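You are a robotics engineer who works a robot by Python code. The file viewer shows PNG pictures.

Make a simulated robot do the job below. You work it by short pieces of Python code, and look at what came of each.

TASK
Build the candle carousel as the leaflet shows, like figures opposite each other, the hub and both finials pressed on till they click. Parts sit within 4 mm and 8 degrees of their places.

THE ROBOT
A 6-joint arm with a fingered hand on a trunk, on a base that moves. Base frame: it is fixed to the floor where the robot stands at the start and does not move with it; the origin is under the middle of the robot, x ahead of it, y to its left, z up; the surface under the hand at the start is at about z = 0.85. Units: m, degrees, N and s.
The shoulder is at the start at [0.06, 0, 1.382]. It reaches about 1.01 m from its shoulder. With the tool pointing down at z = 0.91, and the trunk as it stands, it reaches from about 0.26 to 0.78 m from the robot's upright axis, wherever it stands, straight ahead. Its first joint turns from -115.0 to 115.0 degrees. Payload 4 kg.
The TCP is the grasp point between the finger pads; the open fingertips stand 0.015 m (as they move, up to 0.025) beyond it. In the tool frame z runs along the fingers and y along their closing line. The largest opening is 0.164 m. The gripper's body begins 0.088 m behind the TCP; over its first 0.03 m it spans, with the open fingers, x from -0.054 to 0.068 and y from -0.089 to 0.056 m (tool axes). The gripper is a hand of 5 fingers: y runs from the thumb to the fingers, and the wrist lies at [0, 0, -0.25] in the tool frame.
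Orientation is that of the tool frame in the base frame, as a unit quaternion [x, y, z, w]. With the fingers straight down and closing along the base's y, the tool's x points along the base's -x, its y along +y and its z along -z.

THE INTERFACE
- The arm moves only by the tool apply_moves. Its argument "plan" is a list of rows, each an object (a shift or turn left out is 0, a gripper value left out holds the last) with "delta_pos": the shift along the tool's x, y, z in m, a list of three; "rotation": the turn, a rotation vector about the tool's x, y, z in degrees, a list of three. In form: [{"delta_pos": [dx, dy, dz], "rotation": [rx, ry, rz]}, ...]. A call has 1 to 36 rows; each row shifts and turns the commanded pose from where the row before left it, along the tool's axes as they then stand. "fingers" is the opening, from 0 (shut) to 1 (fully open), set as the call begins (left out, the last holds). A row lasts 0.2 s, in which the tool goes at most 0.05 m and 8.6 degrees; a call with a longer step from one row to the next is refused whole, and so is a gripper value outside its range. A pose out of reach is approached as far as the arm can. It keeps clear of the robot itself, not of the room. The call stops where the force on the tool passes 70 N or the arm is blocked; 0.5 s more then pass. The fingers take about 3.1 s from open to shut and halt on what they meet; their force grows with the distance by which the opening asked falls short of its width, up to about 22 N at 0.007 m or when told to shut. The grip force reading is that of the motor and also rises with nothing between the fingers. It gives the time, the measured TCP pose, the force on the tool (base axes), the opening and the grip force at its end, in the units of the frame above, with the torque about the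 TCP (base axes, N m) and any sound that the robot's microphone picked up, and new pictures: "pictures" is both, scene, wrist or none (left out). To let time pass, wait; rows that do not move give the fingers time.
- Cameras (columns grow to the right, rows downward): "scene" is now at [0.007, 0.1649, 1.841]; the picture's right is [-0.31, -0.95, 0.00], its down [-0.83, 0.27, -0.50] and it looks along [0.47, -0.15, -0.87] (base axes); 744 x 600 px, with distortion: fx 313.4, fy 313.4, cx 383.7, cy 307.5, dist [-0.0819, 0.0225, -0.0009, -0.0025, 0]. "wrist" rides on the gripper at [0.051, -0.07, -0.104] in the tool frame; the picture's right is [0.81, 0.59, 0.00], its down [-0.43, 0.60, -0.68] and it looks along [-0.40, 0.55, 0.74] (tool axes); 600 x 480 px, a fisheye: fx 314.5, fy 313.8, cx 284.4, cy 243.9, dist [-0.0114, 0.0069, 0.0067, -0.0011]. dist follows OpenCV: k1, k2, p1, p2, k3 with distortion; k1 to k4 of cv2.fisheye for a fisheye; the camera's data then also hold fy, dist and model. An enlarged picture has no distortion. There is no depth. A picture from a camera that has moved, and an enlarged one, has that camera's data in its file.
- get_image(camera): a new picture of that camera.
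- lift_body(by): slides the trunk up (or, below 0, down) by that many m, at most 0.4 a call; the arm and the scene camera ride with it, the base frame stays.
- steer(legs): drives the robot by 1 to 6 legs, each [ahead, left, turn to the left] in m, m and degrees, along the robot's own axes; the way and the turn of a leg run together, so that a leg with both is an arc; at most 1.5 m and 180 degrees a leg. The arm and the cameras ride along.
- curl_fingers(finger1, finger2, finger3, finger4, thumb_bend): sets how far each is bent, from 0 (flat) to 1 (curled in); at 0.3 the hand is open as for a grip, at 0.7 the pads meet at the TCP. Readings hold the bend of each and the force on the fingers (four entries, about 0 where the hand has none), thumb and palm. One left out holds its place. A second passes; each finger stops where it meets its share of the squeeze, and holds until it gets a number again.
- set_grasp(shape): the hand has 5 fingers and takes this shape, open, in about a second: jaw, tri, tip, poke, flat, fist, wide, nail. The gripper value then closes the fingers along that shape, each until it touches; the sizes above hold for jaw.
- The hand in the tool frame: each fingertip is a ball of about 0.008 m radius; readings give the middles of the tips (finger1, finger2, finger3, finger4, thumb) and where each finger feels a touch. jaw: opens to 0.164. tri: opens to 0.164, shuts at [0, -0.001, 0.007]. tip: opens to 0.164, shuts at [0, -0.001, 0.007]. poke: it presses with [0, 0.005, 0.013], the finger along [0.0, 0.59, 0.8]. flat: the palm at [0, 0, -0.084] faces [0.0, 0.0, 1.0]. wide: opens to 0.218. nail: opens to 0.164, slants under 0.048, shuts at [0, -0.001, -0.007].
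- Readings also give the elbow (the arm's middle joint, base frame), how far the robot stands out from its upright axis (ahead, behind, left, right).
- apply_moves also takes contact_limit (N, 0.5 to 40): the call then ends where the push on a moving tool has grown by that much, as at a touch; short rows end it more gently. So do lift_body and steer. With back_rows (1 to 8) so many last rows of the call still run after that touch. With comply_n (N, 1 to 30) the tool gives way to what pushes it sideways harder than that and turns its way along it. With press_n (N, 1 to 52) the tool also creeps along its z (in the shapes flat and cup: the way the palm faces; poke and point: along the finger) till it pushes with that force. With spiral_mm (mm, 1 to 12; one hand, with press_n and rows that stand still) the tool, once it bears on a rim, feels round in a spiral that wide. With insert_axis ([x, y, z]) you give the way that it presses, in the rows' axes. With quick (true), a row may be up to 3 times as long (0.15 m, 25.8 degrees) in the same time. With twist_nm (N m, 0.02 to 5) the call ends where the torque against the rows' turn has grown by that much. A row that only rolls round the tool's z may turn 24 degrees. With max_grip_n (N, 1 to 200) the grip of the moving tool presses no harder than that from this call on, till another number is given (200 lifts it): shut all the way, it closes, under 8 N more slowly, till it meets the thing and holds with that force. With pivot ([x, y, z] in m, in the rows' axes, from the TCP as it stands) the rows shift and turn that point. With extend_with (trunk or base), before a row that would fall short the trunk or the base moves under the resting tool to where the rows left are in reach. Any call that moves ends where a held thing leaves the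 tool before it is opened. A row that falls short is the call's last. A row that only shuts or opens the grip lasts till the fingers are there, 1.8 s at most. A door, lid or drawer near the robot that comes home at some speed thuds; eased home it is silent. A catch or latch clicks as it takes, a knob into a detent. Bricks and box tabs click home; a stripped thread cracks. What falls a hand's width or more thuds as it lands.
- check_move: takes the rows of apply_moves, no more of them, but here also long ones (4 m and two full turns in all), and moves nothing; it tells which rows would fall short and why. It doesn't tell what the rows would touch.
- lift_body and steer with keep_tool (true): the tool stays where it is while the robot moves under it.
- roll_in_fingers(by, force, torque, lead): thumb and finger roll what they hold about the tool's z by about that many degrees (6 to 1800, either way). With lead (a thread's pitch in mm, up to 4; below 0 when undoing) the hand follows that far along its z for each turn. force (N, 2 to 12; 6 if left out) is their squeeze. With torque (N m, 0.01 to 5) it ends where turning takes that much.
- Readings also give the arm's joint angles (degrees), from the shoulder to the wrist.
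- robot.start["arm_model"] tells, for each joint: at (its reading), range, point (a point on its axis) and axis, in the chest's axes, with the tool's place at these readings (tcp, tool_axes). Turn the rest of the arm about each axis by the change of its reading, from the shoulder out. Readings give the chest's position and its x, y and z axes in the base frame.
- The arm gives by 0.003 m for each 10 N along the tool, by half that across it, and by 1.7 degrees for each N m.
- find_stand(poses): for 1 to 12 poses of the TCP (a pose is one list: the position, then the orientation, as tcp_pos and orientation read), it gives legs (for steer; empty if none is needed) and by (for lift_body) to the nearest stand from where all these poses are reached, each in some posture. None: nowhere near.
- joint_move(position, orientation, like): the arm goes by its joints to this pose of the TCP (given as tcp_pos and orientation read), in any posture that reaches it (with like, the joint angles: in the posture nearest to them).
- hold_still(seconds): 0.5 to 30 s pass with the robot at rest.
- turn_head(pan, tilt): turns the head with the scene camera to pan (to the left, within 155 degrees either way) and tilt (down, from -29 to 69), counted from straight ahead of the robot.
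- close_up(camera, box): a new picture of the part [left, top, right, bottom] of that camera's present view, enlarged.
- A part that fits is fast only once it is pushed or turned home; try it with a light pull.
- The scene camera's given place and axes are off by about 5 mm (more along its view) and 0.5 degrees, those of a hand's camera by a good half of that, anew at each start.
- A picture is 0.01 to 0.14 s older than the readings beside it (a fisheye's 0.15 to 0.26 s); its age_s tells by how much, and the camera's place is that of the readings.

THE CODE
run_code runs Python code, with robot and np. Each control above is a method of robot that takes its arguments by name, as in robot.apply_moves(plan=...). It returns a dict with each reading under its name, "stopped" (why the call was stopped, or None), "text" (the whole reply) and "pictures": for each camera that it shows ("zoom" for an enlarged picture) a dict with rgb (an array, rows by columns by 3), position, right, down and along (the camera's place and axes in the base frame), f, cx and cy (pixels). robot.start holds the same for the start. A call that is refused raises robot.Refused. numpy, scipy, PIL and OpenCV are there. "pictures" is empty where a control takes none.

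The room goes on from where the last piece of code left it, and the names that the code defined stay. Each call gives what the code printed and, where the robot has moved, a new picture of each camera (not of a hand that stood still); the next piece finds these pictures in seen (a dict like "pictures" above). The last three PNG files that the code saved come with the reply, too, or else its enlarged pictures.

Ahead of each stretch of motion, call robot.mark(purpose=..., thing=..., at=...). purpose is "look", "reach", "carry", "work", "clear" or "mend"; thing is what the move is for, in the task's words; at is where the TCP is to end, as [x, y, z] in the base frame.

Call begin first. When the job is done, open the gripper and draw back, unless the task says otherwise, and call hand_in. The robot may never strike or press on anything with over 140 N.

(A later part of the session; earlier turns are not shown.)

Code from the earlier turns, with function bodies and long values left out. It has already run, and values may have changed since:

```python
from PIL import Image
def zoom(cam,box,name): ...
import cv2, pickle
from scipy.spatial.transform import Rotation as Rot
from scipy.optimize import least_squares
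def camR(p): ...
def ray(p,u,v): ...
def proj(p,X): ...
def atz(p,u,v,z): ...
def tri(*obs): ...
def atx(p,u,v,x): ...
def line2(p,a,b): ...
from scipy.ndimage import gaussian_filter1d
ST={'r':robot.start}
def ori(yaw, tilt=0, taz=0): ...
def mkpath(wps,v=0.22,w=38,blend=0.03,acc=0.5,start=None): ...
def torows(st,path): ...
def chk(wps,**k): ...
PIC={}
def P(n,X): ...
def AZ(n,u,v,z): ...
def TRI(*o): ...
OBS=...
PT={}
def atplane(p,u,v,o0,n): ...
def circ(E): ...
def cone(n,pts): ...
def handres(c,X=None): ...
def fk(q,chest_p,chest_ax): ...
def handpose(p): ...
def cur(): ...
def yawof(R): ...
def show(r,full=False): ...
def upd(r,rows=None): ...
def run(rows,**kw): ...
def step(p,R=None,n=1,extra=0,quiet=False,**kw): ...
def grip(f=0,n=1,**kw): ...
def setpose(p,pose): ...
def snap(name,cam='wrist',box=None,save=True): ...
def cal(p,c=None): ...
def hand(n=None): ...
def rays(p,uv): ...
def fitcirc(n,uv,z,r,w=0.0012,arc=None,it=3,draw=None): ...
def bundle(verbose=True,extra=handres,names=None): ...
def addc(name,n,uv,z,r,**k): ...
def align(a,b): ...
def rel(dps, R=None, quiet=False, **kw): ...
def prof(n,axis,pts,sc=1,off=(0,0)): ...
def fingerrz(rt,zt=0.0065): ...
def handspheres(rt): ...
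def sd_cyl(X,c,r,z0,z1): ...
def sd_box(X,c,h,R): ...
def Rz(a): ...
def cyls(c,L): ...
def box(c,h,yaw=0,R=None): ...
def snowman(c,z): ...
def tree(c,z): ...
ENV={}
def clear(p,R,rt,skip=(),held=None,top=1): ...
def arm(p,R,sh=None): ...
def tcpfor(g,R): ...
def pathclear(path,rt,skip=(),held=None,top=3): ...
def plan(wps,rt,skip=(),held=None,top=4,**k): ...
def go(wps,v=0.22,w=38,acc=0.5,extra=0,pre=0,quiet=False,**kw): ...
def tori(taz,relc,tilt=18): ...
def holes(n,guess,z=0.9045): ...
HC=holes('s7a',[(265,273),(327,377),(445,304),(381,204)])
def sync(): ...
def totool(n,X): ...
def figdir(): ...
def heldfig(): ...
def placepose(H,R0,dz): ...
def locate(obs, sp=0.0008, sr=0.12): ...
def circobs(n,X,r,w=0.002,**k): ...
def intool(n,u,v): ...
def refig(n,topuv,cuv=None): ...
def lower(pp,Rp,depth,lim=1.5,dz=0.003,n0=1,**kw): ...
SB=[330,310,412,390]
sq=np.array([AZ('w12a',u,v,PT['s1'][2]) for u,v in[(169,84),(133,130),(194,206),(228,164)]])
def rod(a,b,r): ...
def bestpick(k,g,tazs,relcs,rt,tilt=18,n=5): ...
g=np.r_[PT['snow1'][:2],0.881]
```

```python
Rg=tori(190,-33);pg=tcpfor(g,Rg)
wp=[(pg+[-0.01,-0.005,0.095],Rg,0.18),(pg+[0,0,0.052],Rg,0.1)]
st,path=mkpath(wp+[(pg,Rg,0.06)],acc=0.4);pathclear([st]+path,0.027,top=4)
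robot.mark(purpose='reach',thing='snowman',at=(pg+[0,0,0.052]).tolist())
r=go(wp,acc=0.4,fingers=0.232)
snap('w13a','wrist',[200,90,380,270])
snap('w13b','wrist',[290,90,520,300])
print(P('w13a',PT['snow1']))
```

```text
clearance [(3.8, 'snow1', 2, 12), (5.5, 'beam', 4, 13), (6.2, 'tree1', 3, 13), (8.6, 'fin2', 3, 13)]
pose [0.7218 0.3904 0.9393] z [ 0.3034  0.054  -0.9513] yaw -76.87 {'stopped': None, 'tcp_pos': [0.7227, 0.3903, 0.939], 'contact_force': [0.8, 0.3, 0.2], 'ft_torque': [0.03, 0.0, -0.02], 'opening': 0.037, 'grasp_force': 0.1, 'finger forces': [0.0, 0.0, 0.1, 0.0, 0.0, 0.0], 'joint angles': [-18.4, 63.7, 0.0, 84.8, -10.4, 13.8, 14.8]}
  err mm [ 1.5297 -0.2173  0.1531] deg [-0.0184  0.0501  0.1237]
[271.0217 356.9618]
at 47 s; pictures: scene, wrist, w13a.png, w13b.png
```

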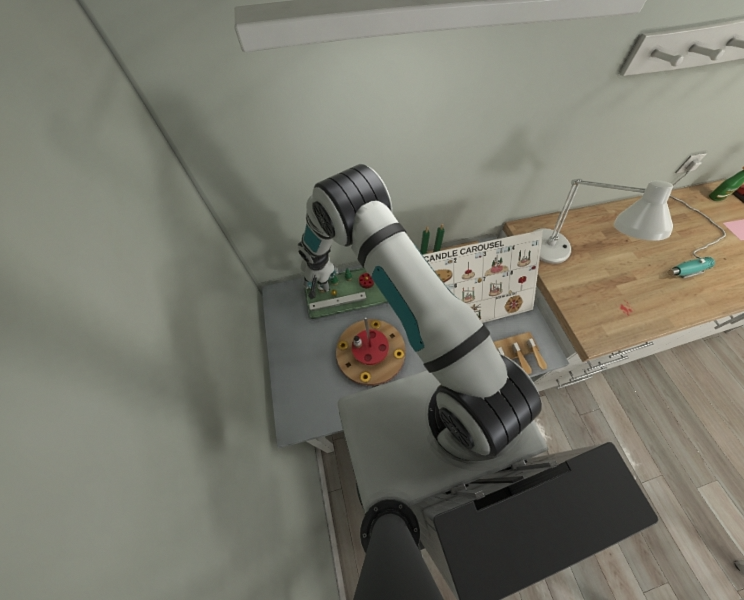

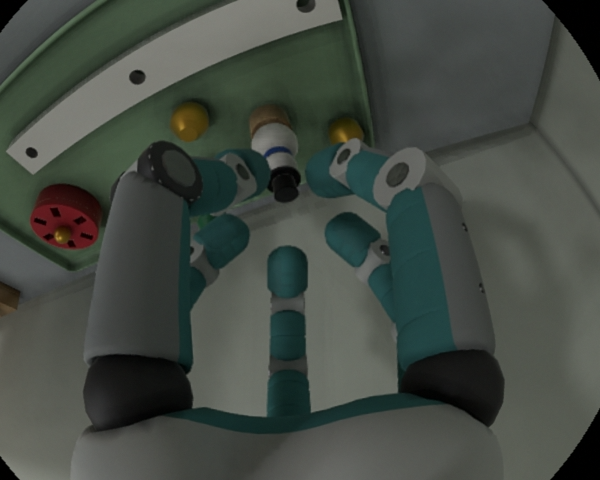

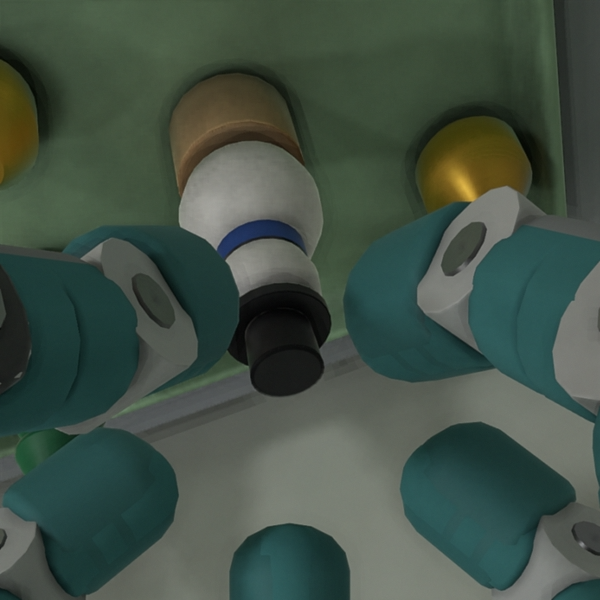

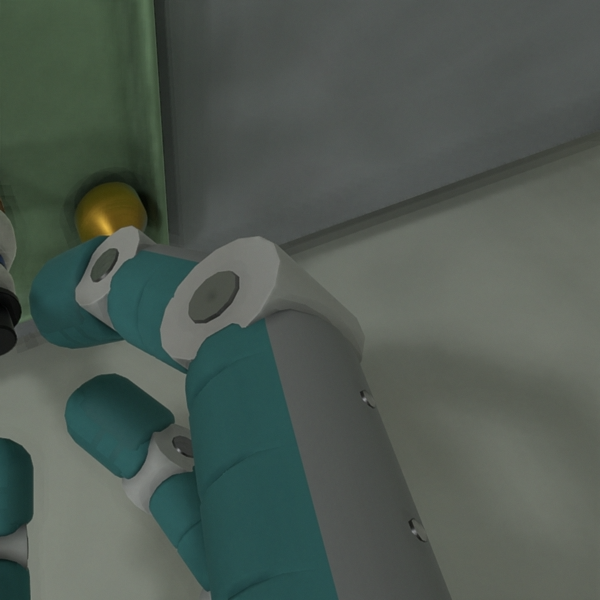

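```python
snap('w13c','wrist',[100,0,340,160])
snap('w13d','wrist',[0,130,130,270])
```

```text
at 47 s; pictures: w13c.png, w13d.png
```

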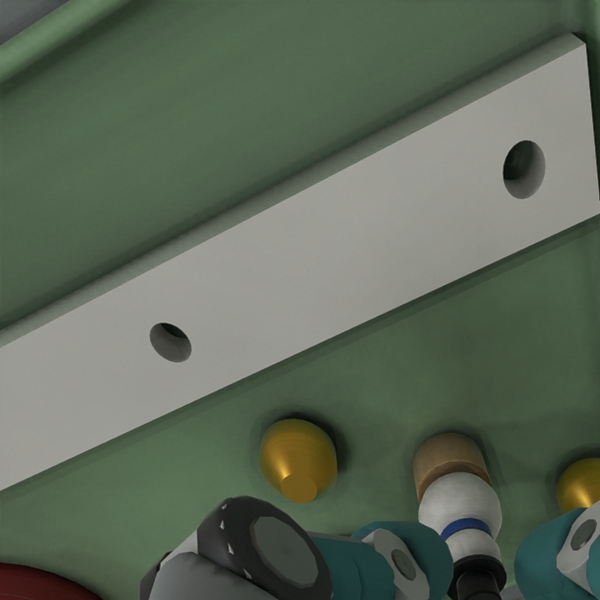

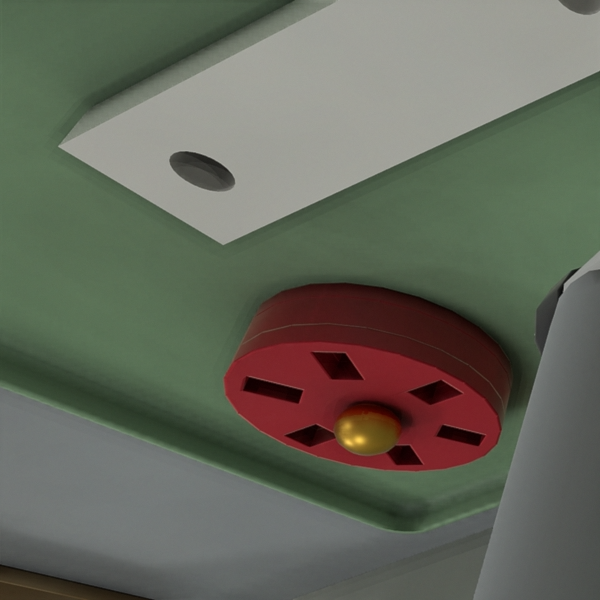

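```python
for a in[('beamh1','w13c',(524,169)),('beamh2','w13c',(170,342)),('beamh3','w13d',(202,171))]: addc(*a,.8648,.0042,w=0.001)
OBS['snow1'].append(('w13a',287,371));OBS['fin2top'].append(('w13c',299,487));OBS['hubball'].append(('w13d',368,429))
bundle(verbose=['beamh1','beamh2','beamh3','snow1','fin2top','hubball','tree1','tree2'])
print(hand()[0],cur()[0]);sync()
top=AZ('w13a',287,371,0.9168);print(top, AZ('w13a',251,212,0.880))
g=np.r_[top[:2],0.881];pg=tcpfor(g,Rg)
robot.mark(purpose='reach',thing='snowman',at=pg.tolist())
r=go([(pg+[0,0,0.038],Rg,0.06),(pg,Rg,0.06)],acc=0.35)
r=grip(0,max_grip_n=5)
snap('w14a','wrist',[200,130,380,330])
```

```text
beamh1 w13c [523.7 170.1] [0.6613 0.4369 0.8648] r 4.58 q 1.0
beamh2 w13c [170.4 342.6] [0.6555 0.3481 0.8648] r 4.36 q 1.0
beamh3 w13d [202.3 171.5] [0.6497 0.2593 0.8648] r 4.57 q 0.99
wrist [-2.49 -0.51 -0.27] [-0.06  0.23  0.17] sd [0.2  0.59 0.62] [0.08 0.07 0.06]
scene [-2.78  2.06  3.84] [ 0.02 -0.48  0.18] sd [1.99 2.33 1.58] [0.12 0.1  0.07]
beamh1 [0.6601 0.4362 0.8669] [0.2 0.2 0.5 0. ] sd [0.8 0.6 1.4]
beamh2 [0.6546 0.3486 0.866 ] [0.4 0.1 0.4 0.1 0.4 0.4 0.1] sd [0.7 0.5 1. ]
beamh3 [0.6488 0.2607 0.8663] [0.4 0.3 0.3 0.3 0.3 0. ] sd [0.6 0.5 1. ]
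hubball [0.7079 0.2242 0.8796] [0.1 0.1 0.3 0.5 0.  0.2] sd [0.7 0.6 1. ]
tree2 [0.7448 0.2844 0.9204] [0.3 0.4 0.2 0.3 0.2 0.4] sd [0.8 0.5 1.1]
tree1 [0.7415 0.34   0.9203] [0.7 0.3 0.  0.2] sd [1.1 0.7 1.2]
snow1 [0.7234 0.392  0.9178] [1.6 0.8 0.4] sd [1.  0.6 1.1]
fin2top [0.696  0.3535 0.8745] [0.3 0.7 0.2] sd [0.9 0.5 1.2]
[0.7214 0.3901 0.9388] [0.7218 0.3904 0.9393]
[0.725  0.3919 0.9168] [0.7236 0.3924 0.88  ]
pose [0.7227 0.392  0.8876] z [ 0.3023  0.0508 -0.9519] yaw -77.35 {'stopped': None, 'tcp_pos': [0.7222, 0.3921, 0.8884], 'contact_force': [0.3, 0.2, -0.6], 'ft_torque': [-0.01, 0.02, -0.01], 'opening': 0.037, 'grasp_force': 0.0, 'finger forces': [0.1, 0.1, 0.1, 0.0, 0.1, 0.0], 'joint angles': [-18.7, 71.1, 0.0, 79.1, -12.8, 12.4, 17.9]}
  err mm [-0.3323  0.4171  0.3884] deg [-0.0568  0.142  -0.3551]
pose [0.7226 0.3921 0.8877] z [ 0.3023  0.0508 -0.9519] yaw -77.35 {'stopped': None, 'tcp_pos': [0.7222, 0.3921, 0.8884], 'contact_force': [0.5, 0.0, -0.2], 'ft_torque': [-0.01, -0.03, 0.0], 'opening': 0.0194, 'grasp_force': 3.3, 'finger forces': [3.7, 3.9, 4.9, 3.0, 4.9, 0.0], 'joint angles': [-18.7, 71.0, 0.0, 79.1, -12.8, 12.4, 18.0]}
  extra {'mean force': [0.04, -0.08, 0.44], 'touch': [[0.0117, -0.0051, 0.0065], [0.0064, 0.0094, 0.0068], [-0.0091, 0.0113, 0.0076], [-0.0131, -0.0041, 0.0066], [0.0012, -0.0121, 0.0069]]}
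  tips [[0.0175, -0.0049, 0.0057], [0.0102, 0.0137, 0.0069], [-0.0114, 0.0157, 0.0068], [-0.0176, -0.0053, 0.0057], [0.0005, -0.0183, 0.0068]]
at 50 s; pictures: scene, wrist, w14a.png
```

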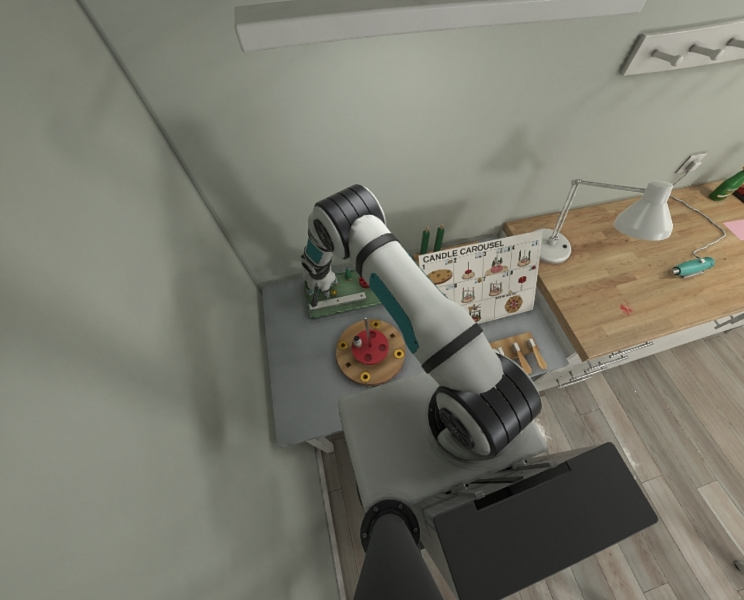

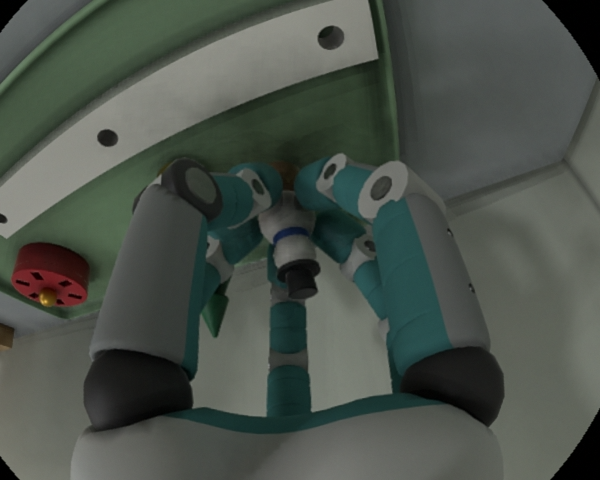

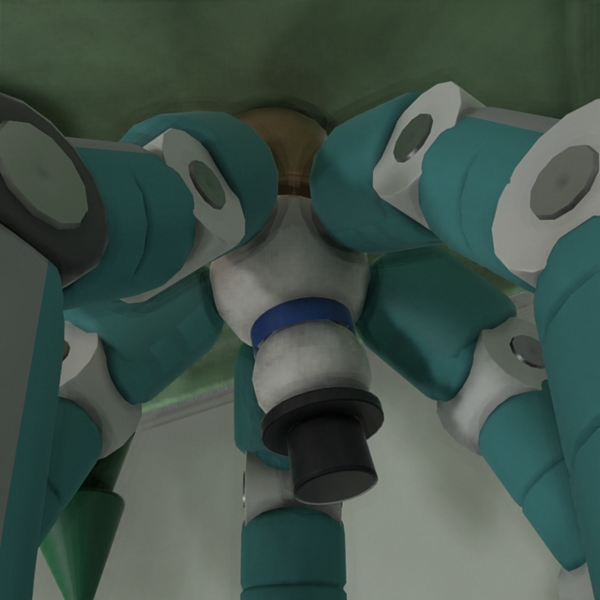

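```python
locate([(n,PT[k],*fitcirc(n,P(n,PT[k]),PT[k][2],.0044,w=0.0012)[0]) for n,k in[(snap('w14b','wrist',[80,10,380,180],save=False) and 'w14b','beamh1'),('w14b','beamh2')]])
for z in(0.9165,0.9175,0.9185):print(AZ('w14a',336,488,z),AZ('w14a',290,277,z-0.037),totool('w14a',AZ('w14a',290,277,z-0.037)))
def overlay(n,circles,crop=None,out='crop.png',size=880):
    im=PIC[n]['rgb'].copy();t=np.arange(0,6.283,.1)
    x0,y0,x1,y1=crop or (0,0,im.shape[1],im.shape[0]);s=size/(x1-x0)
    im=cv2.resize(im[y0:y1,x0:x1],None,fx=s,fy=s,interpolation=cv2.INTER_CUBIC)
    for C,r_,col,*ax in circles:
        B=align([0,0,1],ax[0]).as_matrix() if ax else np.eye(3)
        for u in P(n,np.array(C)+r_*np.c_[np.cos(t),np.sin(t),0*t]@B.T):cv2.circle(im,(int(round((u[0]-x0+.5)*s)),int(round((u[1]-y0+.5)*s))),1,col,-1)
    Image.fromarray(im).save(out)
top=AZ('w14a',336,488,0.9175)
overlay('w14a',[(top,.0055,(255,255,0)),(top-[0,0,0.064],.0115,(0,255,255)),(top-[0,0,0.048],.0115,(0,255,255))],(160,80,420,520),size=520)
FG=dict(c=totool('w14a',top-[0,0,0.037]),top=totool('w14a',top),h=0.0265);sync()
ENV.pop('snow1')
HCc=np.array([0.4143,0.2549,0.9053])
p,R=cur();pp,Rp=placepose(HCc,Rot.from_euler('z',53,degrees=True)*R,0.007);print(pp)
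def rz(a,R):return Rot.from_euler('z',a,degrees=True)*R
wp=[(p+[0,0,0.075],R,0.1),([0.60,0.27,1.0],rz(25,R),0.2),([0.50,0.20,0.99],rz(50,R),0.2),(pp+[-0.005,-0.04,0.025],Rp,0.15),(pp+[0,0,0.012],Rp,0.08),(pp,Rp,0.05)]
plan(wp,0.019,held=heldfig(),acc=0.45,top=8)
```

```text
locate ('wrist', 20) [0.38 0.34 0.5 ] [ 0.02 -0.02 -0.02] res mm [0.08 0.04]
[0.7296 0.3909 0.9165] [0.7278 0.3915 0.8795] [-0.0018  0.0016  0.0097]
[0.7272 0.3916 0.9175] [0.7265 0.3918 0.8805] [-0.0012  0.0007  0.0084]
[0.7248 0.3922 0.9185] [0.7252 0.3922 0.8815] [-0.0006 -0.0001  0.0071]
[0.4111 0.2521 0.9457]
clearance [(-1.0, 'table', 9, 0), (5.5, 'platform', 9, 22), (8.8, 'tree1', 3, 0), (12.2, 'shaft', 2, 21), (12.7, 'fin2', 3, 0), (15.6, 'beam', 4, 0), (25.2, 'fin1', 9, 2), (34.5, 'base', 9, 22)]
22 rows; would fall short: row 16, 17, 19 (row 16: joint 6 at its end (1 is at the shoulder); short by 0.019 m and 1.0 degrees; another posture of the arm reaches the last pose; with extend_with the robot looks for a place from which the rows are in reach)
at 50 s; pictures: scene, wrist, crop.png
```

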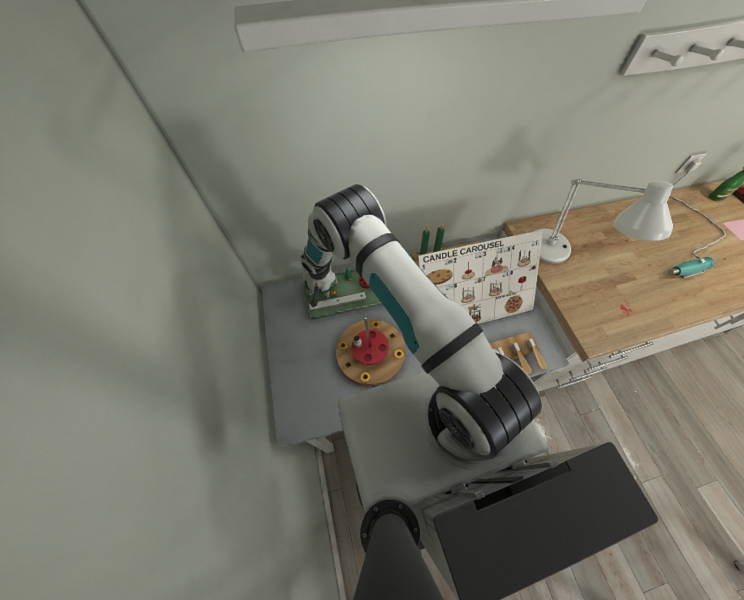

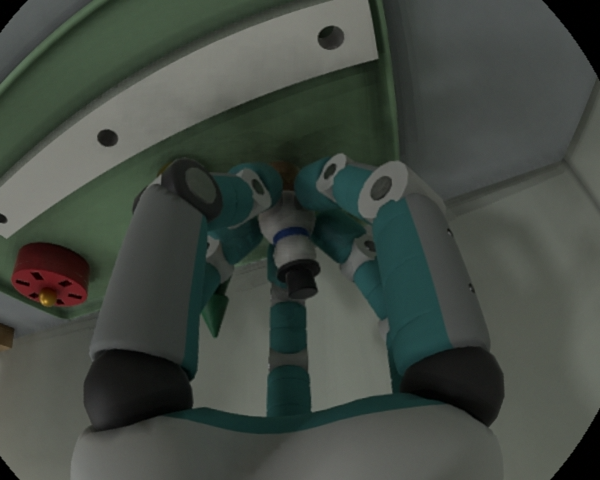

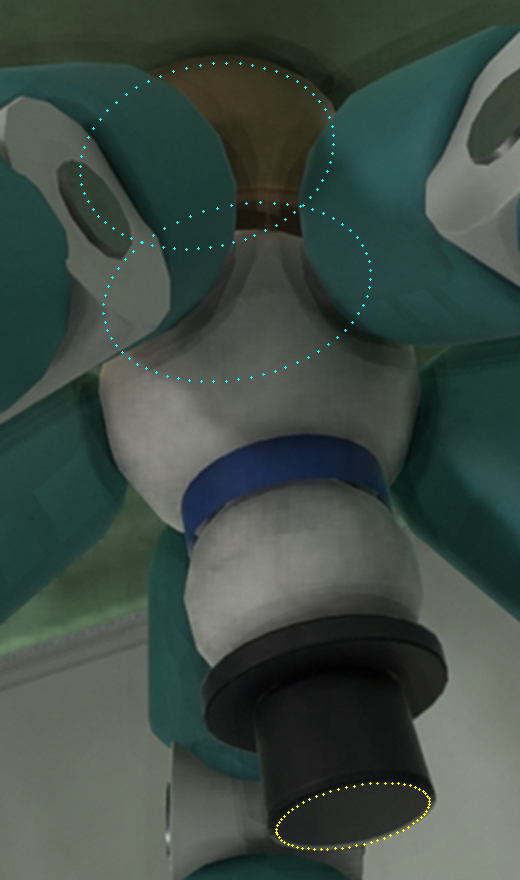

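```python
top=AZ('w14a',336,488,0.9184)
FG=dict(c=totool('w14a',top-[0,0,0.037]),top=totool('w14a',top),h=0.0265)
def ikpath(path,dz=0,q0=None):
    r=ST['r'];q=np.array(r['joint angles'] if q0 is None else q0,float);cp=np.array(r['chest position'])+[0,0,dz];ca=r['chest axes'];out=[];idx=[0,1,3,4,5,6]
    for p,R in path:
        for it in range(30):
            a,Ra,_=fk(q,cp,ca);e=np.r_[p-a,0.2*(R*Ra.inv()).as_rotvec()]
            if np.linalg.norm(e)<1e-4:break
            J=[]
            for i in idx:
                q2=q.copy();q2[i]+=0.01;b,Rb,_=fk(q2,cp,ca);J.append(np.r_[b-a,0.2*(Rb*Ra.inv()).as_rotvec()]/0.01)
            dq=np.linalg.lstsq(np.array(J).T,e,rcond=None)[0];q[idx]+=dq*min(1,10/np.abs(dq).max())
        out.append(q[idx].copy())
    return np.array(out)
p,R=cur();pp,Rp=placepose(HCc,rz(53,R),0.007);print(pp)
wp=[(p+[0,0,0.075],R,0.1),([0.60,0.27,1.0],rz(25,R),0.2),([0.50,0.20,0.99],rz(50,R),0.2),(pp+[-0.005,-0.04,0.025],Rp,0.15),(pp+[0,0,0.012],Rp,0.08),(pp,Rp,0.05)]
st,path=mkpath(wp,acc=0.45)
for dz in(0,-0.08,-0.12):print(dz);print(np.round(ikpath(path,dz)[[5,9,12,15,17,21]]))
```

```text
[0.4128 0.2535 0.9448]
0
Traceback (most recent call last):
  File "code52", line 19, in <module>
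    for dz in(0,-0.08,-0.12):print(dz);print(np.round(ikpath(path,dz)[[5,9,12,15,17,21]]))
                                                      ~~~~~~~~~~~~~~~^^^^^^^^^^^^^^^^^^^
IndexError: index 21 is out of bounds for axis 0 with size 21
at 50 s; pictures: none, as the robot has not moved
```

```python
for dz in(0,-0.08,-0.12):print(dz);print(np.round(ikpath(path,dz)[[5,9,12,15,17,-1]]))
```

```text
0
[[ -16.   56.   94.   -0.   11.   -3.]
 [  -2.   44.  119.   75.   11. -114.]
 [   9.   41.  130.   85.   17. -154.]
 [   9.   43.  140.  116.   19. -190.]
 [   4.   45.  140.  125.   20. -195.]
 [   2.   48.  138.  130.   21. -198.]]
-0.08
[[ -16.   46.   99.   -0.   17.   -3.]
 [  -2.   31.  123.   44.   16.  -81.]
 [   9.   27.  134.   56.   20. -124.]
 [   9.   26.  145.   81.   17. -154.]
 [   4.   28.  146.   93.   16. -162.]
 [   2.   31.  145.  103.   17. -170.]]
-0.12
[[ -16.   41.  100.   -0.   21.   -3.]
 [  -2.   26.  123.   34.   20.  -71.]
 [   9.   20.  135.   45.   24. -112.]
 [   9.   17.  147.   61.   20. -133.]
 [   4.   19.  148.   71.   17. -138.]
 [   2.   22.  147.   80.   16. -146.]]
at 50 s; pictures: none, as the robot has not moved
```

```python
def q7(q):return np.array([q[0],q[1],0,q[2],q[3],q[4],q[5]],float)
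def jpath(qa,qb,n=20):
    r=ST['r'];return [fk(q7(qa+(qb-qa)*t),np.array(r['chest position']),r['chest axes'])[:2] for t in np.linspace(0,1,n)]
pa=p+[0,0,0.09];qa=ikpath([(pa,R)])[0]
pb=pp+[0.02,-0.05,0.05];qb=ikpath([(pb,Rp)],q0=[8,43,0,138,-62,-19,-10])[0]
print(qa,qb,ikpath([(pp,Rp),(pp-[0,0,0.015],Rp),(pp+[0,0,0.04],Rp)],q0=q7(qb)))
JP=jpath(qa,qb);print(np.array([x[0] for x in JP[::3]]));pathclear(JP,0.019,held=heldfig(),top=6)
```

```text
[-18.5089  59.054   86.6082  -9.1913  16.7769  14.1864] [ 11.1437  38.0735 138.8192 -83.3285 -17.3635   6.9251] [[  1.9594  47.7633 138.312  -50.1689 -21.29   -18.3929]
 [  1.9546  50.7468 136.8013 -47.3905 -22.2608 -21.3795]
 [  1.9719  39.5295 141.9219 -60.6788 -18.6547  -7.2311]]
[[0.723  0.3925 0.9782]
 [0.7065 0.3268 0.9772]
 [0.6783 0.274  0.9772]
 [0.6387 0.235  0.9775]
 [0.5881 0.2098 0.9788]
 [0.5273 0.1984 0.9825]
 [0.4577 0.2002 0.9907]]
clearance [(30.0, 'tree1', 9, 2), (39.2, 'shaft', 1, 18), (41.6, 'leaflet', 5, 14), (44.7, 'tree2', 9, 4), (49.7, 'leafback', 5, 15), (57.3, 'wall', 2, 0)]
at 50 s; pictures: none, as the robot has not moved
```

```python
def jmove(p,R,q):
    r=upd(robot.joint_move(position=[float(x) for x in p],orientation=R.as_quat().tolist(),like=q7(q).tolist()));show(r);print('  err mm',(cur()[0]-p)*1000,'clock',r['clock']);return r
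robot.mark(purpose='carry',thing='snowman',at=pp.tolist())
r=go([(pa,R,0.12)],acc=0.3)
print(r['clock'])
r=jmove(pb,Rp,qb)
wp=[(pp+[0,-0.003,0.014],Rp,0.1),(pp,Rp,0.05)]
plan(wp,0.019,held=heldfig(),acc=0.35)
r=go(wp,acc=0.35)
snap('w15a','wrist',[200,130,380,330])
snap('w15b','wrist',[130,20,450,300])
snap('s15a','scene',SB)
```

```text
pose [0.7223 0.3925 0.9779] z [ 0.3018  0.0517 -0.952 ] yaw -77.34 {'stopped': None, 'tcp_pos': [0.7222, 0.3925, 0.9779], 'contact_force': [0.2, -0.4, 0.3], 'ft_torque': [0.0, 0.02, -0.04], 'opening': 0.0196, 'grasp_force': 5.2, 'finger forces': [3.9, 4.3, 5.5, 3.3, 5.2, 0.0], 'joint angles': [-18.6, 58.9, 0.0, 87.0, -9.5, 16.6, 14.5]}
  extra {'touch': [[0.0109, -0.0034, 0.0081], [0.0062, 0.0094, 0.0077], [-0.0083, 0.01, 0.0081], [-0.0129, -0.0032, 0.0069], [-0.0009, -0.0118, 0.0085]]}
  err mm [-0.7391  0.0814 -0.3904] deg [0.0312 0.0504 0.0332]
51.5
Traceback (most recent call last):
  File "code55", line 7, in <module>
    r=jmove(pb,Rp,qb)
  File "code55", line 3, in jmove
    r=upd(robot.joint_move(position=[float(x) for x in p],orientation=R.as_quat().tolist(),like=q7(q).tolist()));show(r);print('  err mm',(cur()[0]-p)*1000,'clock',r['clock']);return r
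          ~~~~~~~~~~~~~~~~^^^^^^^^^^^^^^^^^^^^^^^^^^^^^^^^^^^^^^^^^^^^^^^^^^^^^^^^^^^^^^^^^^^^^^^^^^^^^^^^^^^^^
Refused: it found no way there; nothing moved
at 52 s; pictures: scene, wrist
```

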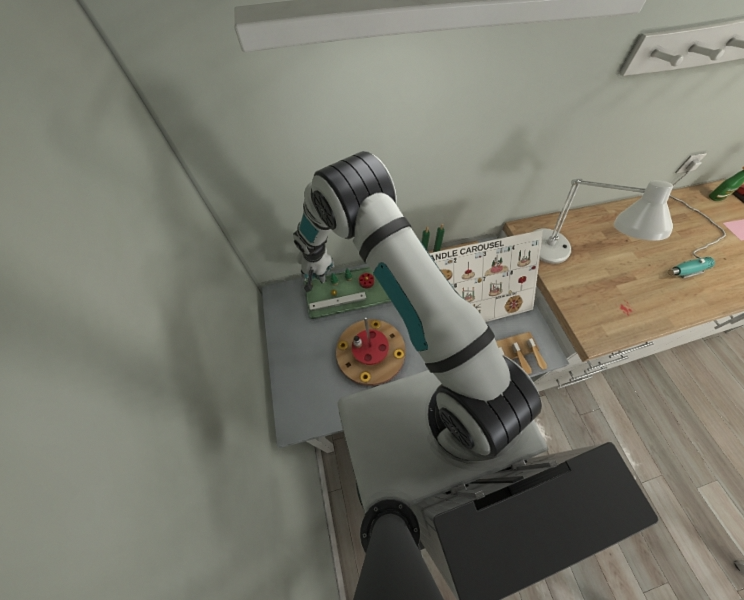

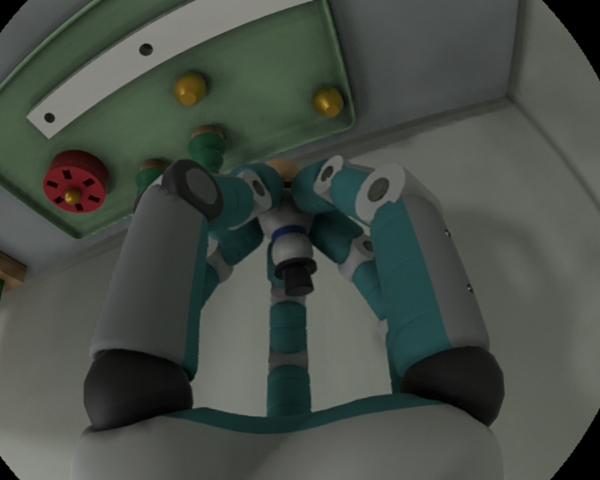

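```python
snap('w15c','wrist',[120,30,360,130])
snap('w15a','wrist',[200,130,380,330])
p,R=cur();qa=ikpath([(p,R)])[0]
qm1=np.array([-6,46,112,0,6,-10]);qm2=np.array([-1,44,120,0,-5,-28])
JP=jpath(qa,qm1,7)+jpath(qm1,qm2,4)[1:]+jpath(qm2,qb,9)[1:]
print(np.array([x[0] for x in JP[::2]]))
print(robot.check_move(plan=torows((p,R),JP[1:]))['text'])
# with the base further back
for dx in(0.05,0.07,0.09):
    wp=[([0.60+dx,0.27,1.0],rz(25,R),0.2),([0.50+dx,0.20,0.99],rz(50,R),0.2),(pp+[dx-0.005,-0.04,0.025],Rp,0.15),(pp+[dx,0,-0.016],Rp,0.05)]
    st,path=mkpath(wp,acc=0.45);print(dx,np.round(ikpath(path)[[-8,-4,-1]]).tolist())
```

```text
[[0.7223 0.3925 0.9779]
 [0.6971 0.3422 0.9833]
 [0.6658 0.2946 0.9897]
 [0.6284 0.2505 0.9968]
 [0.6139 0.2186 0.9955]
 [0.5912 0.1951 0.9951]
 [0.5578 0.1874 0.9936]
 [0.5157 0.1895 0.9925]
 [0.463  0.1981 0.9932]]
every row is in reach
fingertips at the last pose, as now bent (base frame): [[0.417, 0.206, 0.986], [0.43, 0.22, 0.992], [0.45, 0.213, 0.992], [0.448, 0.191, 0.986], [0.427, 0.189, 0.981]]
0.05 [[8.0, 44.0, 132.0, 98.0, 17.0, -172.0], [4.0, 49.0, 131.0, 113.0, 18.0, -182.0], [2.0, 51.0, 130.0, 118.0, 18.0, -185.0]]
0.07 [[8.0, 45.0, 129.0, 91.0, 17.0, -164.0], [3.0, 50.0, 128.0, 106.0, 17.0, -174.0], [2.0, 52.0, 126.0, 110.0, 17.0, -177.0]]
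0.09 [[7.0, 45.0, 126.0, 82.0, 17.0, -153.0], [3.0, 50.0, 125.0, 97.0, 16.0, -165.0], [1.0, 52.0, 123.0, 102.0, 16.0, -168.0]]
at 52 s; pictures: scene, wrist, w15c.png, w15a.png
```

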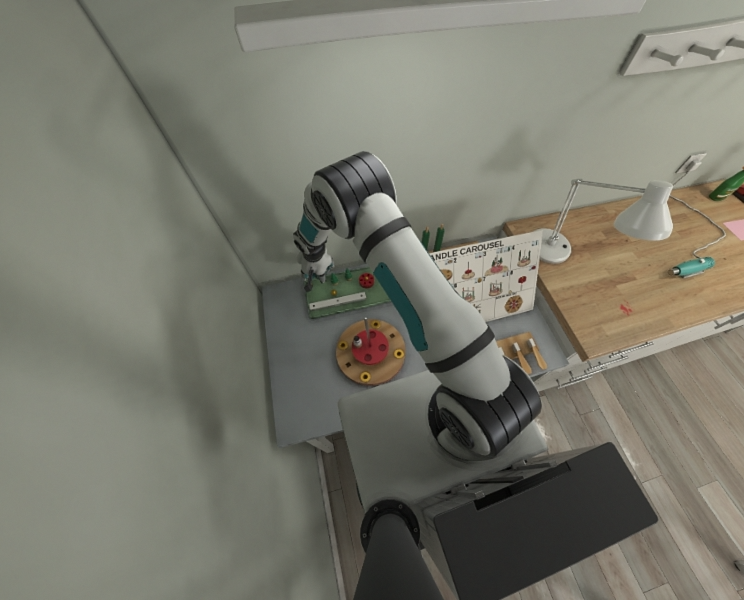

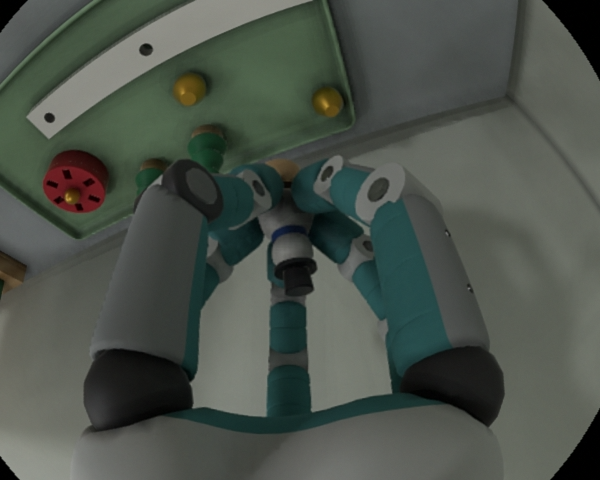

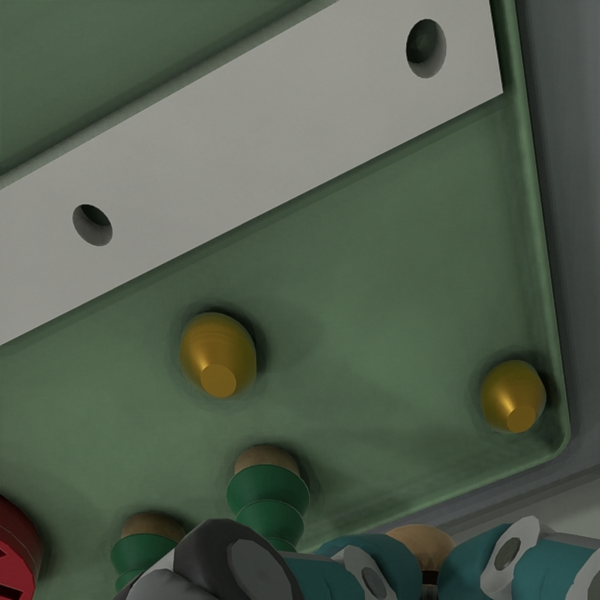

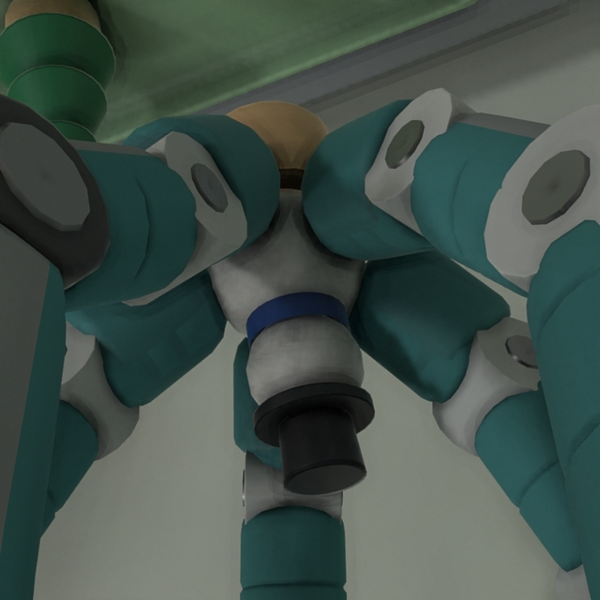

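```python
for a in[('beamh1','w15c',(426,48)),('beamh2','w15c',(92,225))]: addc(*a,.866,.0044,w=0.001)
OBS['fin2top'].append(('w15c',218,381));OBS['fin1top']=[('w15c',520,418),('zs_tray',103,272)]
bundle(verbose=['beamh1','beamh2','fin2top','fin1top'])
def jrows(Q,T,acc=0.45):
    # smooth path through joint vectors Q at times T, sampled every 0.2 s
    dt=0.01;t=np.arange(-acc,T[-1]+acc+dt,dt);Q=np.array(Q,float)
    QQ=gaussian_filter1d(np.array([np.interp(t,T,Q[:,k]) for k in range(6)]).T,acc/3/dt,axis=0,mode='nearest',truncate=3)
    t0,t1=-acc*.55,T[-1]+acc*.55;n=int(np.ceil((t1-t0)/0.2));idx=np.round((np.linspace(t0,t1,n+1)[1:]+acc)/dt).astype(int)
    r=ST['r'];qs=QQ[idx];qs[-1]=Q[-1]
    return [fk(q7(q),np.array(r['chest position']),r['chest axes'])[:2] for q in qs],qs
sync();p,R=cur();qa=ikpath([(p,R)])[0]
refig('w15a',(325,477),(286,271))
pp,Rp=placepose(HCc,rz(53,R),0.007)
qb=ikpath([(pp+[0.015,-0.045,0.045],Rp)],q0=q7(qb))[0];qc=ikpath([(pp+[0,-0.002,0.014],Rp)],q0=q7(qb))[0];qd=ikpath([(pp,Rp)],q0=q7(qc))[0]
path,qs=jrows([qa,[-9,49,105,0,9,-2],[0,43,122,0,-7,-30],qb,qc,qd],[0,0.8,1.7,3.0,3.7,4.0])
print(np.round(qs));pathclear([(p,R)]+path,0.019,held=heldfig(),top=6)
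rows=torows((p,R),path);print(robot.check_move(plan=rows)['text'],max(np.linalg.norm(w['delta_pos']) for w in rows),max(np.linalg.norm(w['rotation']) for w in rows))
```

```text
beamh1 w15c [425.8  49. ] [0.6595 0.4373 0.866 ] r 4.54 q 1.0
beamh2 w15c [ 92.3 225.2] [0.6537 0.3494 0.866 ] r 4.32 q 1.0
wrist [-2.51 -0.47 -0.12] [-0.05  0.24  0.16] sd [0.2  0.59 0.61] [0.08 0.06 0.06]
scene [-2.8   1.75  3.85] [ 0.   -0.49  0.16] sd [1.97 2.32 1.57] [0.12 0.1  0.07]
beamh1 [0.6601 0.4366 0.8665] [0.2 0.2 0.4 0.1 0.2] sd [0.7 0.5 1.3]
beamh2 [0.6545 0.3487 0.8658] [0.4 0.1 0.4 0.1 0.3 0.4 0.1 0.1] sd [0.6 0.4 1. ]
fin2top [0.6961 0.3536 0.8742] [0.4 0.7 0.2 0.1] sd [0.8 0.5 1.1]
fin1top [0.7483 0.433  0.8804] [0.2 0.5] sd [4.3 1.  5.5]
figure shifted [ 0.19 -1.11 -0.  ] turned 4.18
[[-18.  59.  87.  -9.  16.  13.]
 [-17.  57.  90.  -7.  15.  11.]
 [-14.  55.  94.  -5.  13.   7.]
 [-12.  52.  99.  -3.  12.   3.]
 [-10.  50. 103.  -1.   9.  -1.]
 [ -8.  48. 107.  -0.   7.  -6.]
 [ -6.  47. 111.  -0.   3. -12.]
 [ -4.  46. 115.  -0.  -0. -18.]
 [ -2.  44. 118.  -0.  -4. -24.]
 [ -0.  43. 122.  -4.  -6. -26.]
 [  1.  42. 125. -14.  -8. -23.]
 [  2.  41. 127. -26.  -9. -17.]
 [  3.  41. 129. -39. -10. -10.]
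 [  4.  40. 132. -52. -11.  -4.]
 [  5.  39. 134. -64. -12.   2.]
 [  6.  39. 137. -76. -13.   8.]
 [  6.  39. 138. -79. -13.   9.]
 [  4.  40. 139. -74. -14.   4.]
 [  2.  42. 139. -65. -14.  -2.]
 [  0.  44. 138. -58. -15.  -8.]
 [ -1.  45. 138. -53. -16. -12.]
 [ -1.  46. 137. -51. -16. -14.]
 [ -1.  47. 137. -50. -16. -15.]]
clearance [(5.5, 'platform', 9, 23), (7.2, 'shaft', 5, 23), (34.5, 'base', 9, 23), (37.7, 'figA', 2, 23), (40.8, 'tree1', 9, 2), (42.0, 'leaflet', 5, 11)]
every row is in reach
fingertips at the last pose, as now bent (base frame): [[0.398, 0.258, 0.937], [0.411, 0.272, 0.941], [0.43, 0.265, 0.941], [0.428, 0.243, 0.937], [0.407, 0.24, 0.933]] 0.030389466518556986 6.031495611612878
at 52 s; pictures: scene, wrist
```

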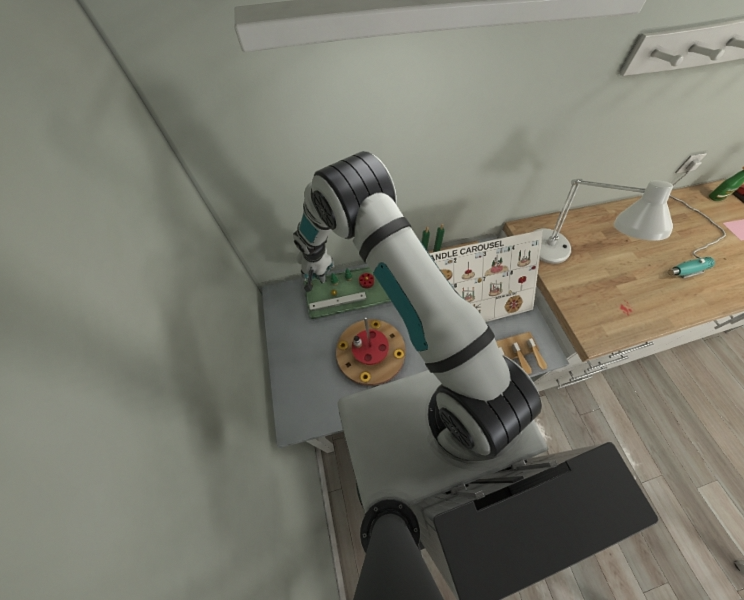

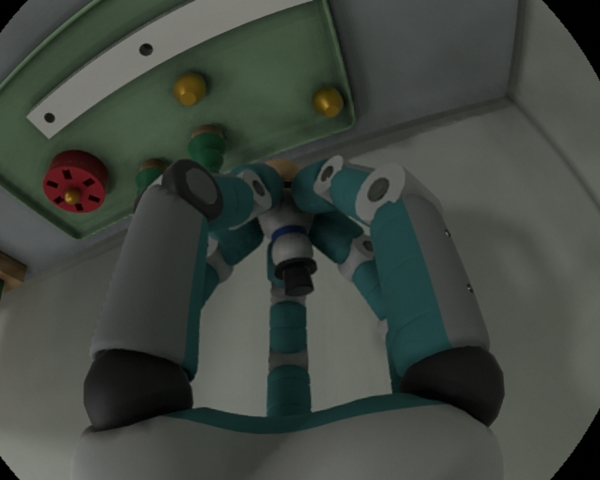

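```python
def projtool(n,X):
    hp,hR=hand(n);return P(n,hp+hR.apply(np.atleast_2d(X)))
def rimpts(C,d,r,m=180):
    t=np.linspace(0,2*np.pi,m);B=align([0,0,1],d).as_matrix();return C+r*np.c_[np.cos(t),np.sin(t),0*t]@B.T
def rimdist(n,C,d,r,uv):
    U=projtool(n,rimpts(C,d,r,360));D=U-uv;i=np.argmin((D**2).sum(1));c=U.mean(0);nn=U[min(i+1,359)]-U[max(i-1,0)];nn=np.array([-nn[1],nn[0]]);nn/=np.linalg.norm(nn)
    if nn@(U[i]-c)<0:nn=-nn
    return -(D[i]@nn)
def fitfig(n,pts=(),rims=(),cprior=None,sc=0.0004,sr=2.5,sz=0.003):
    # pts: (s,uv) axis points, s measured up from the grip centre; rims: (s,r,uv)
    c0=FG['c'].copy();d0=figdir();L=np.linalg.norm(FG['top']-c0);B=align([0,0,1],d0).as_matrix();cp=c0 if cprior is None else np.array(cprior)
    def un(x):
        d=d0+B@[x[3],x[4],0];return c0+x[:3],d/np.linalg.norm(d)
    def f(x):
        c,d=un(x);out=[]
        for s,uv in pts:out+=list((projtool(n,c+d*s)-uv)/1.5)
        for s,r,uv in rims:out.append(rimdist(n,c+d*s,d,r,np.array(uv,float))/1.5)
        return np.r_[out,(c-cp)[:2]/sc,x[2]/sz,x[3:]/np.radians(sr)]
    s=least_squares(f,np.zeros(5),x_scale=[.001]*3+[.02]*2,diff_step=None,jac=lambda x:np.array([(f(x+e)-f(x-e))/(2*e.sum()) for e in np.diag([5e-5]*3+[1e-3]*2)]).T)
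    c,d=un(s.x);FG['c']=c;FG['top']=c+d*L
    print('fig c',np.round(c*1000,2),'moved',np.round(s.x[:3]*1000,2),'turned',np.round(np.degrees(s.x[3:]),2),'res',np.round(s.fun,1))
top=AZ('w14a',336,488,0.9184)
FG=dict(c=totool('w14a',top-[0,0,0.037]),top=totool('w14a',top),h=0.027)
print('standing:',FG['c'],projtool('w14a',FG['c']),[rimdist('w14a',FG['c']-figdir()*h,figdir(),.0115,np.array([281,107.])) for h in(0.026,0.0265,0.027)])
fitfig('w15a',[(0.037,(325,477)),(0,(286,271))],[(-0.027,.0115,(277,101)),(-0.027,.0115,(250,106)),(-0.027,.0115,(310,110))],cprior=[-0.0008,0,0])
print(cur()[1].apply(figdir()))
```

```text
standing: [-0.0007 -0.0004  0.0071] [288.993  275.9353] [np.float64(1.965185102594118), np.float64(-0.055375490879856465), np.float64(-2.060148493405911)]
fig c [-1.05 -0.16  9.15] moved [-0.39  0.2   2.06] turned [-1.3   1.78] res [-0.1  0.4  1.1 -0.7  0.5 -0.7  0.6 -0.6 -0.4  0.7 -0.5  0.7]
[-0.0281 -0.0261  0.9993]
at 52 s; pictures: none, as the robot has not moved
```

```python
FG=dict(c=totool('w14a',top-[0,0,0.037]),top=totool('w14a',top),h=0.0265)
fitfig('w15a',[(0.037,(325,477)),(0,(286,271))],[(-0.0265,.0115,(277,101)),(-0.0265,.0115,(250,106)),(-0.0265,.0115,(310,110))],cprior=[-0.0008,0,0])
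p,R=cur();pp,Rp=placepose(HCc,rz(53,R),0.008);print(pp,Rp.apply([0,0,1]))
qb=ikpath([(pp+[0.015,-0.045,0.045],Rp)],q0=q7(qb))[0];qc=ikpath([(pp+[0,-0.003,0.014],Rp)],q0=q7(qb))[0];qd=ikpath([(pp,Rp)],q0=q7(qc))[0]
path,qs=jrows([qa,[-9,49,105,0,9,-2],[0,43,122,0,-7,-30],qb,qc,qd],[0,0.8,1.7,3.0,3.7,4.0])
pathclear([(p,R)]+path,0.019,held=heldfig(),top=4)
rows=torows((p,R),path);t=robot.check_move(plan=rows)['text'];print(t[:60]);assert t.startswith('every')
robot.mark(purpose='carry',thing='snowman',at=pp.tolist())
r=run(rows[:16]);show(r)
```

```text
fig c [-1.05 -0.2   9.34] moved [-0.39  0.16  2.24] turned [-1.61  1.05] res [-0.   0.6  1.  -1.2  0.6 -0.5  0.6 -0.6 -0.5  0.7 -0.6  0.4]
[0.412  0.2532 0.9479] [ 0.1555  0.2439 -0.9572]
clearance [(6.5, 'platform', 9, 23), (11.0, 'shaft', 2, 23), (35.5, 'base', 9, 23), (38.3, 'leaflet', 3, 12)]
every row is in reach
fingertips at the last pose, as now be
pose [0.4514 0.2033 0.9891] z [ 0.1991  0.2101 -0.9572] yaw -27.95 {'stopped': None, 'tcp_pos': [0.4515, 0.2034, 0.989], 'contact_force': [0.2, -0.8, 0.4], 'ft_torque': [0.01, -0.02, 0.01], 'opening': 0.0198, 'grasp_force': 4.6, 'finger forces': [3.4, 4.3, 5.7, 3.5, 5.2, 0.1], 'joint angles': [7.9, 39.0, 0.0, 138.4, -62.6, -15.5, -7.2]}
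  extra {'touch': [[0.0108, -0.0029, 0.0079], [0.0061, 0.0091, 0.0076], [-0.0093, 0.0102, 0.0078], [-0.0133, -0.003, 0.0082], [-0.0001, -0.012, 0.0074]]}
at 55 s; pictures: scene, wrist
```

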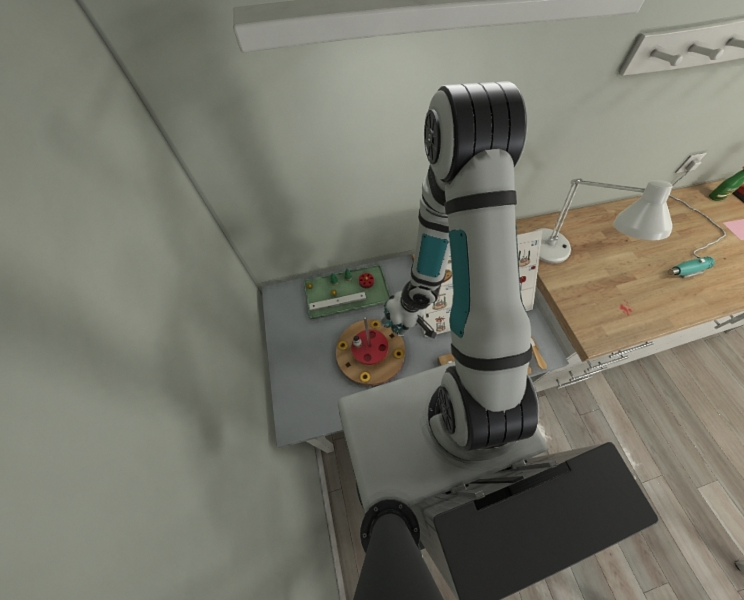

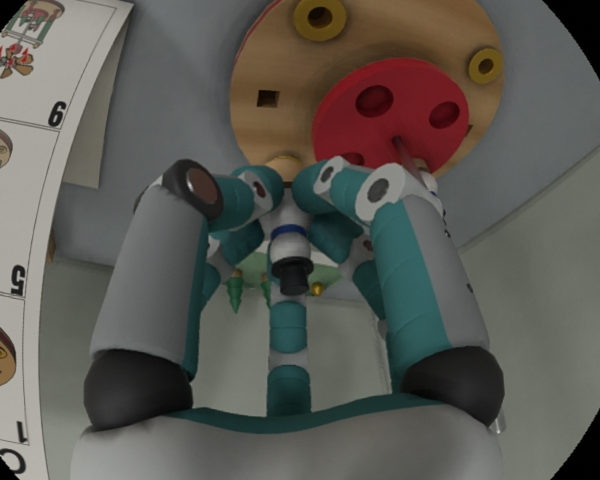

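```python
snap('w16a','wrist',[200,130,380,330])
snap('w16b','wrist',[240,0,520,200])
snap('s16a','scene',SB)
```

```text
at 55 s; pictures: w16a.png, w16b.png, s16a.png
```

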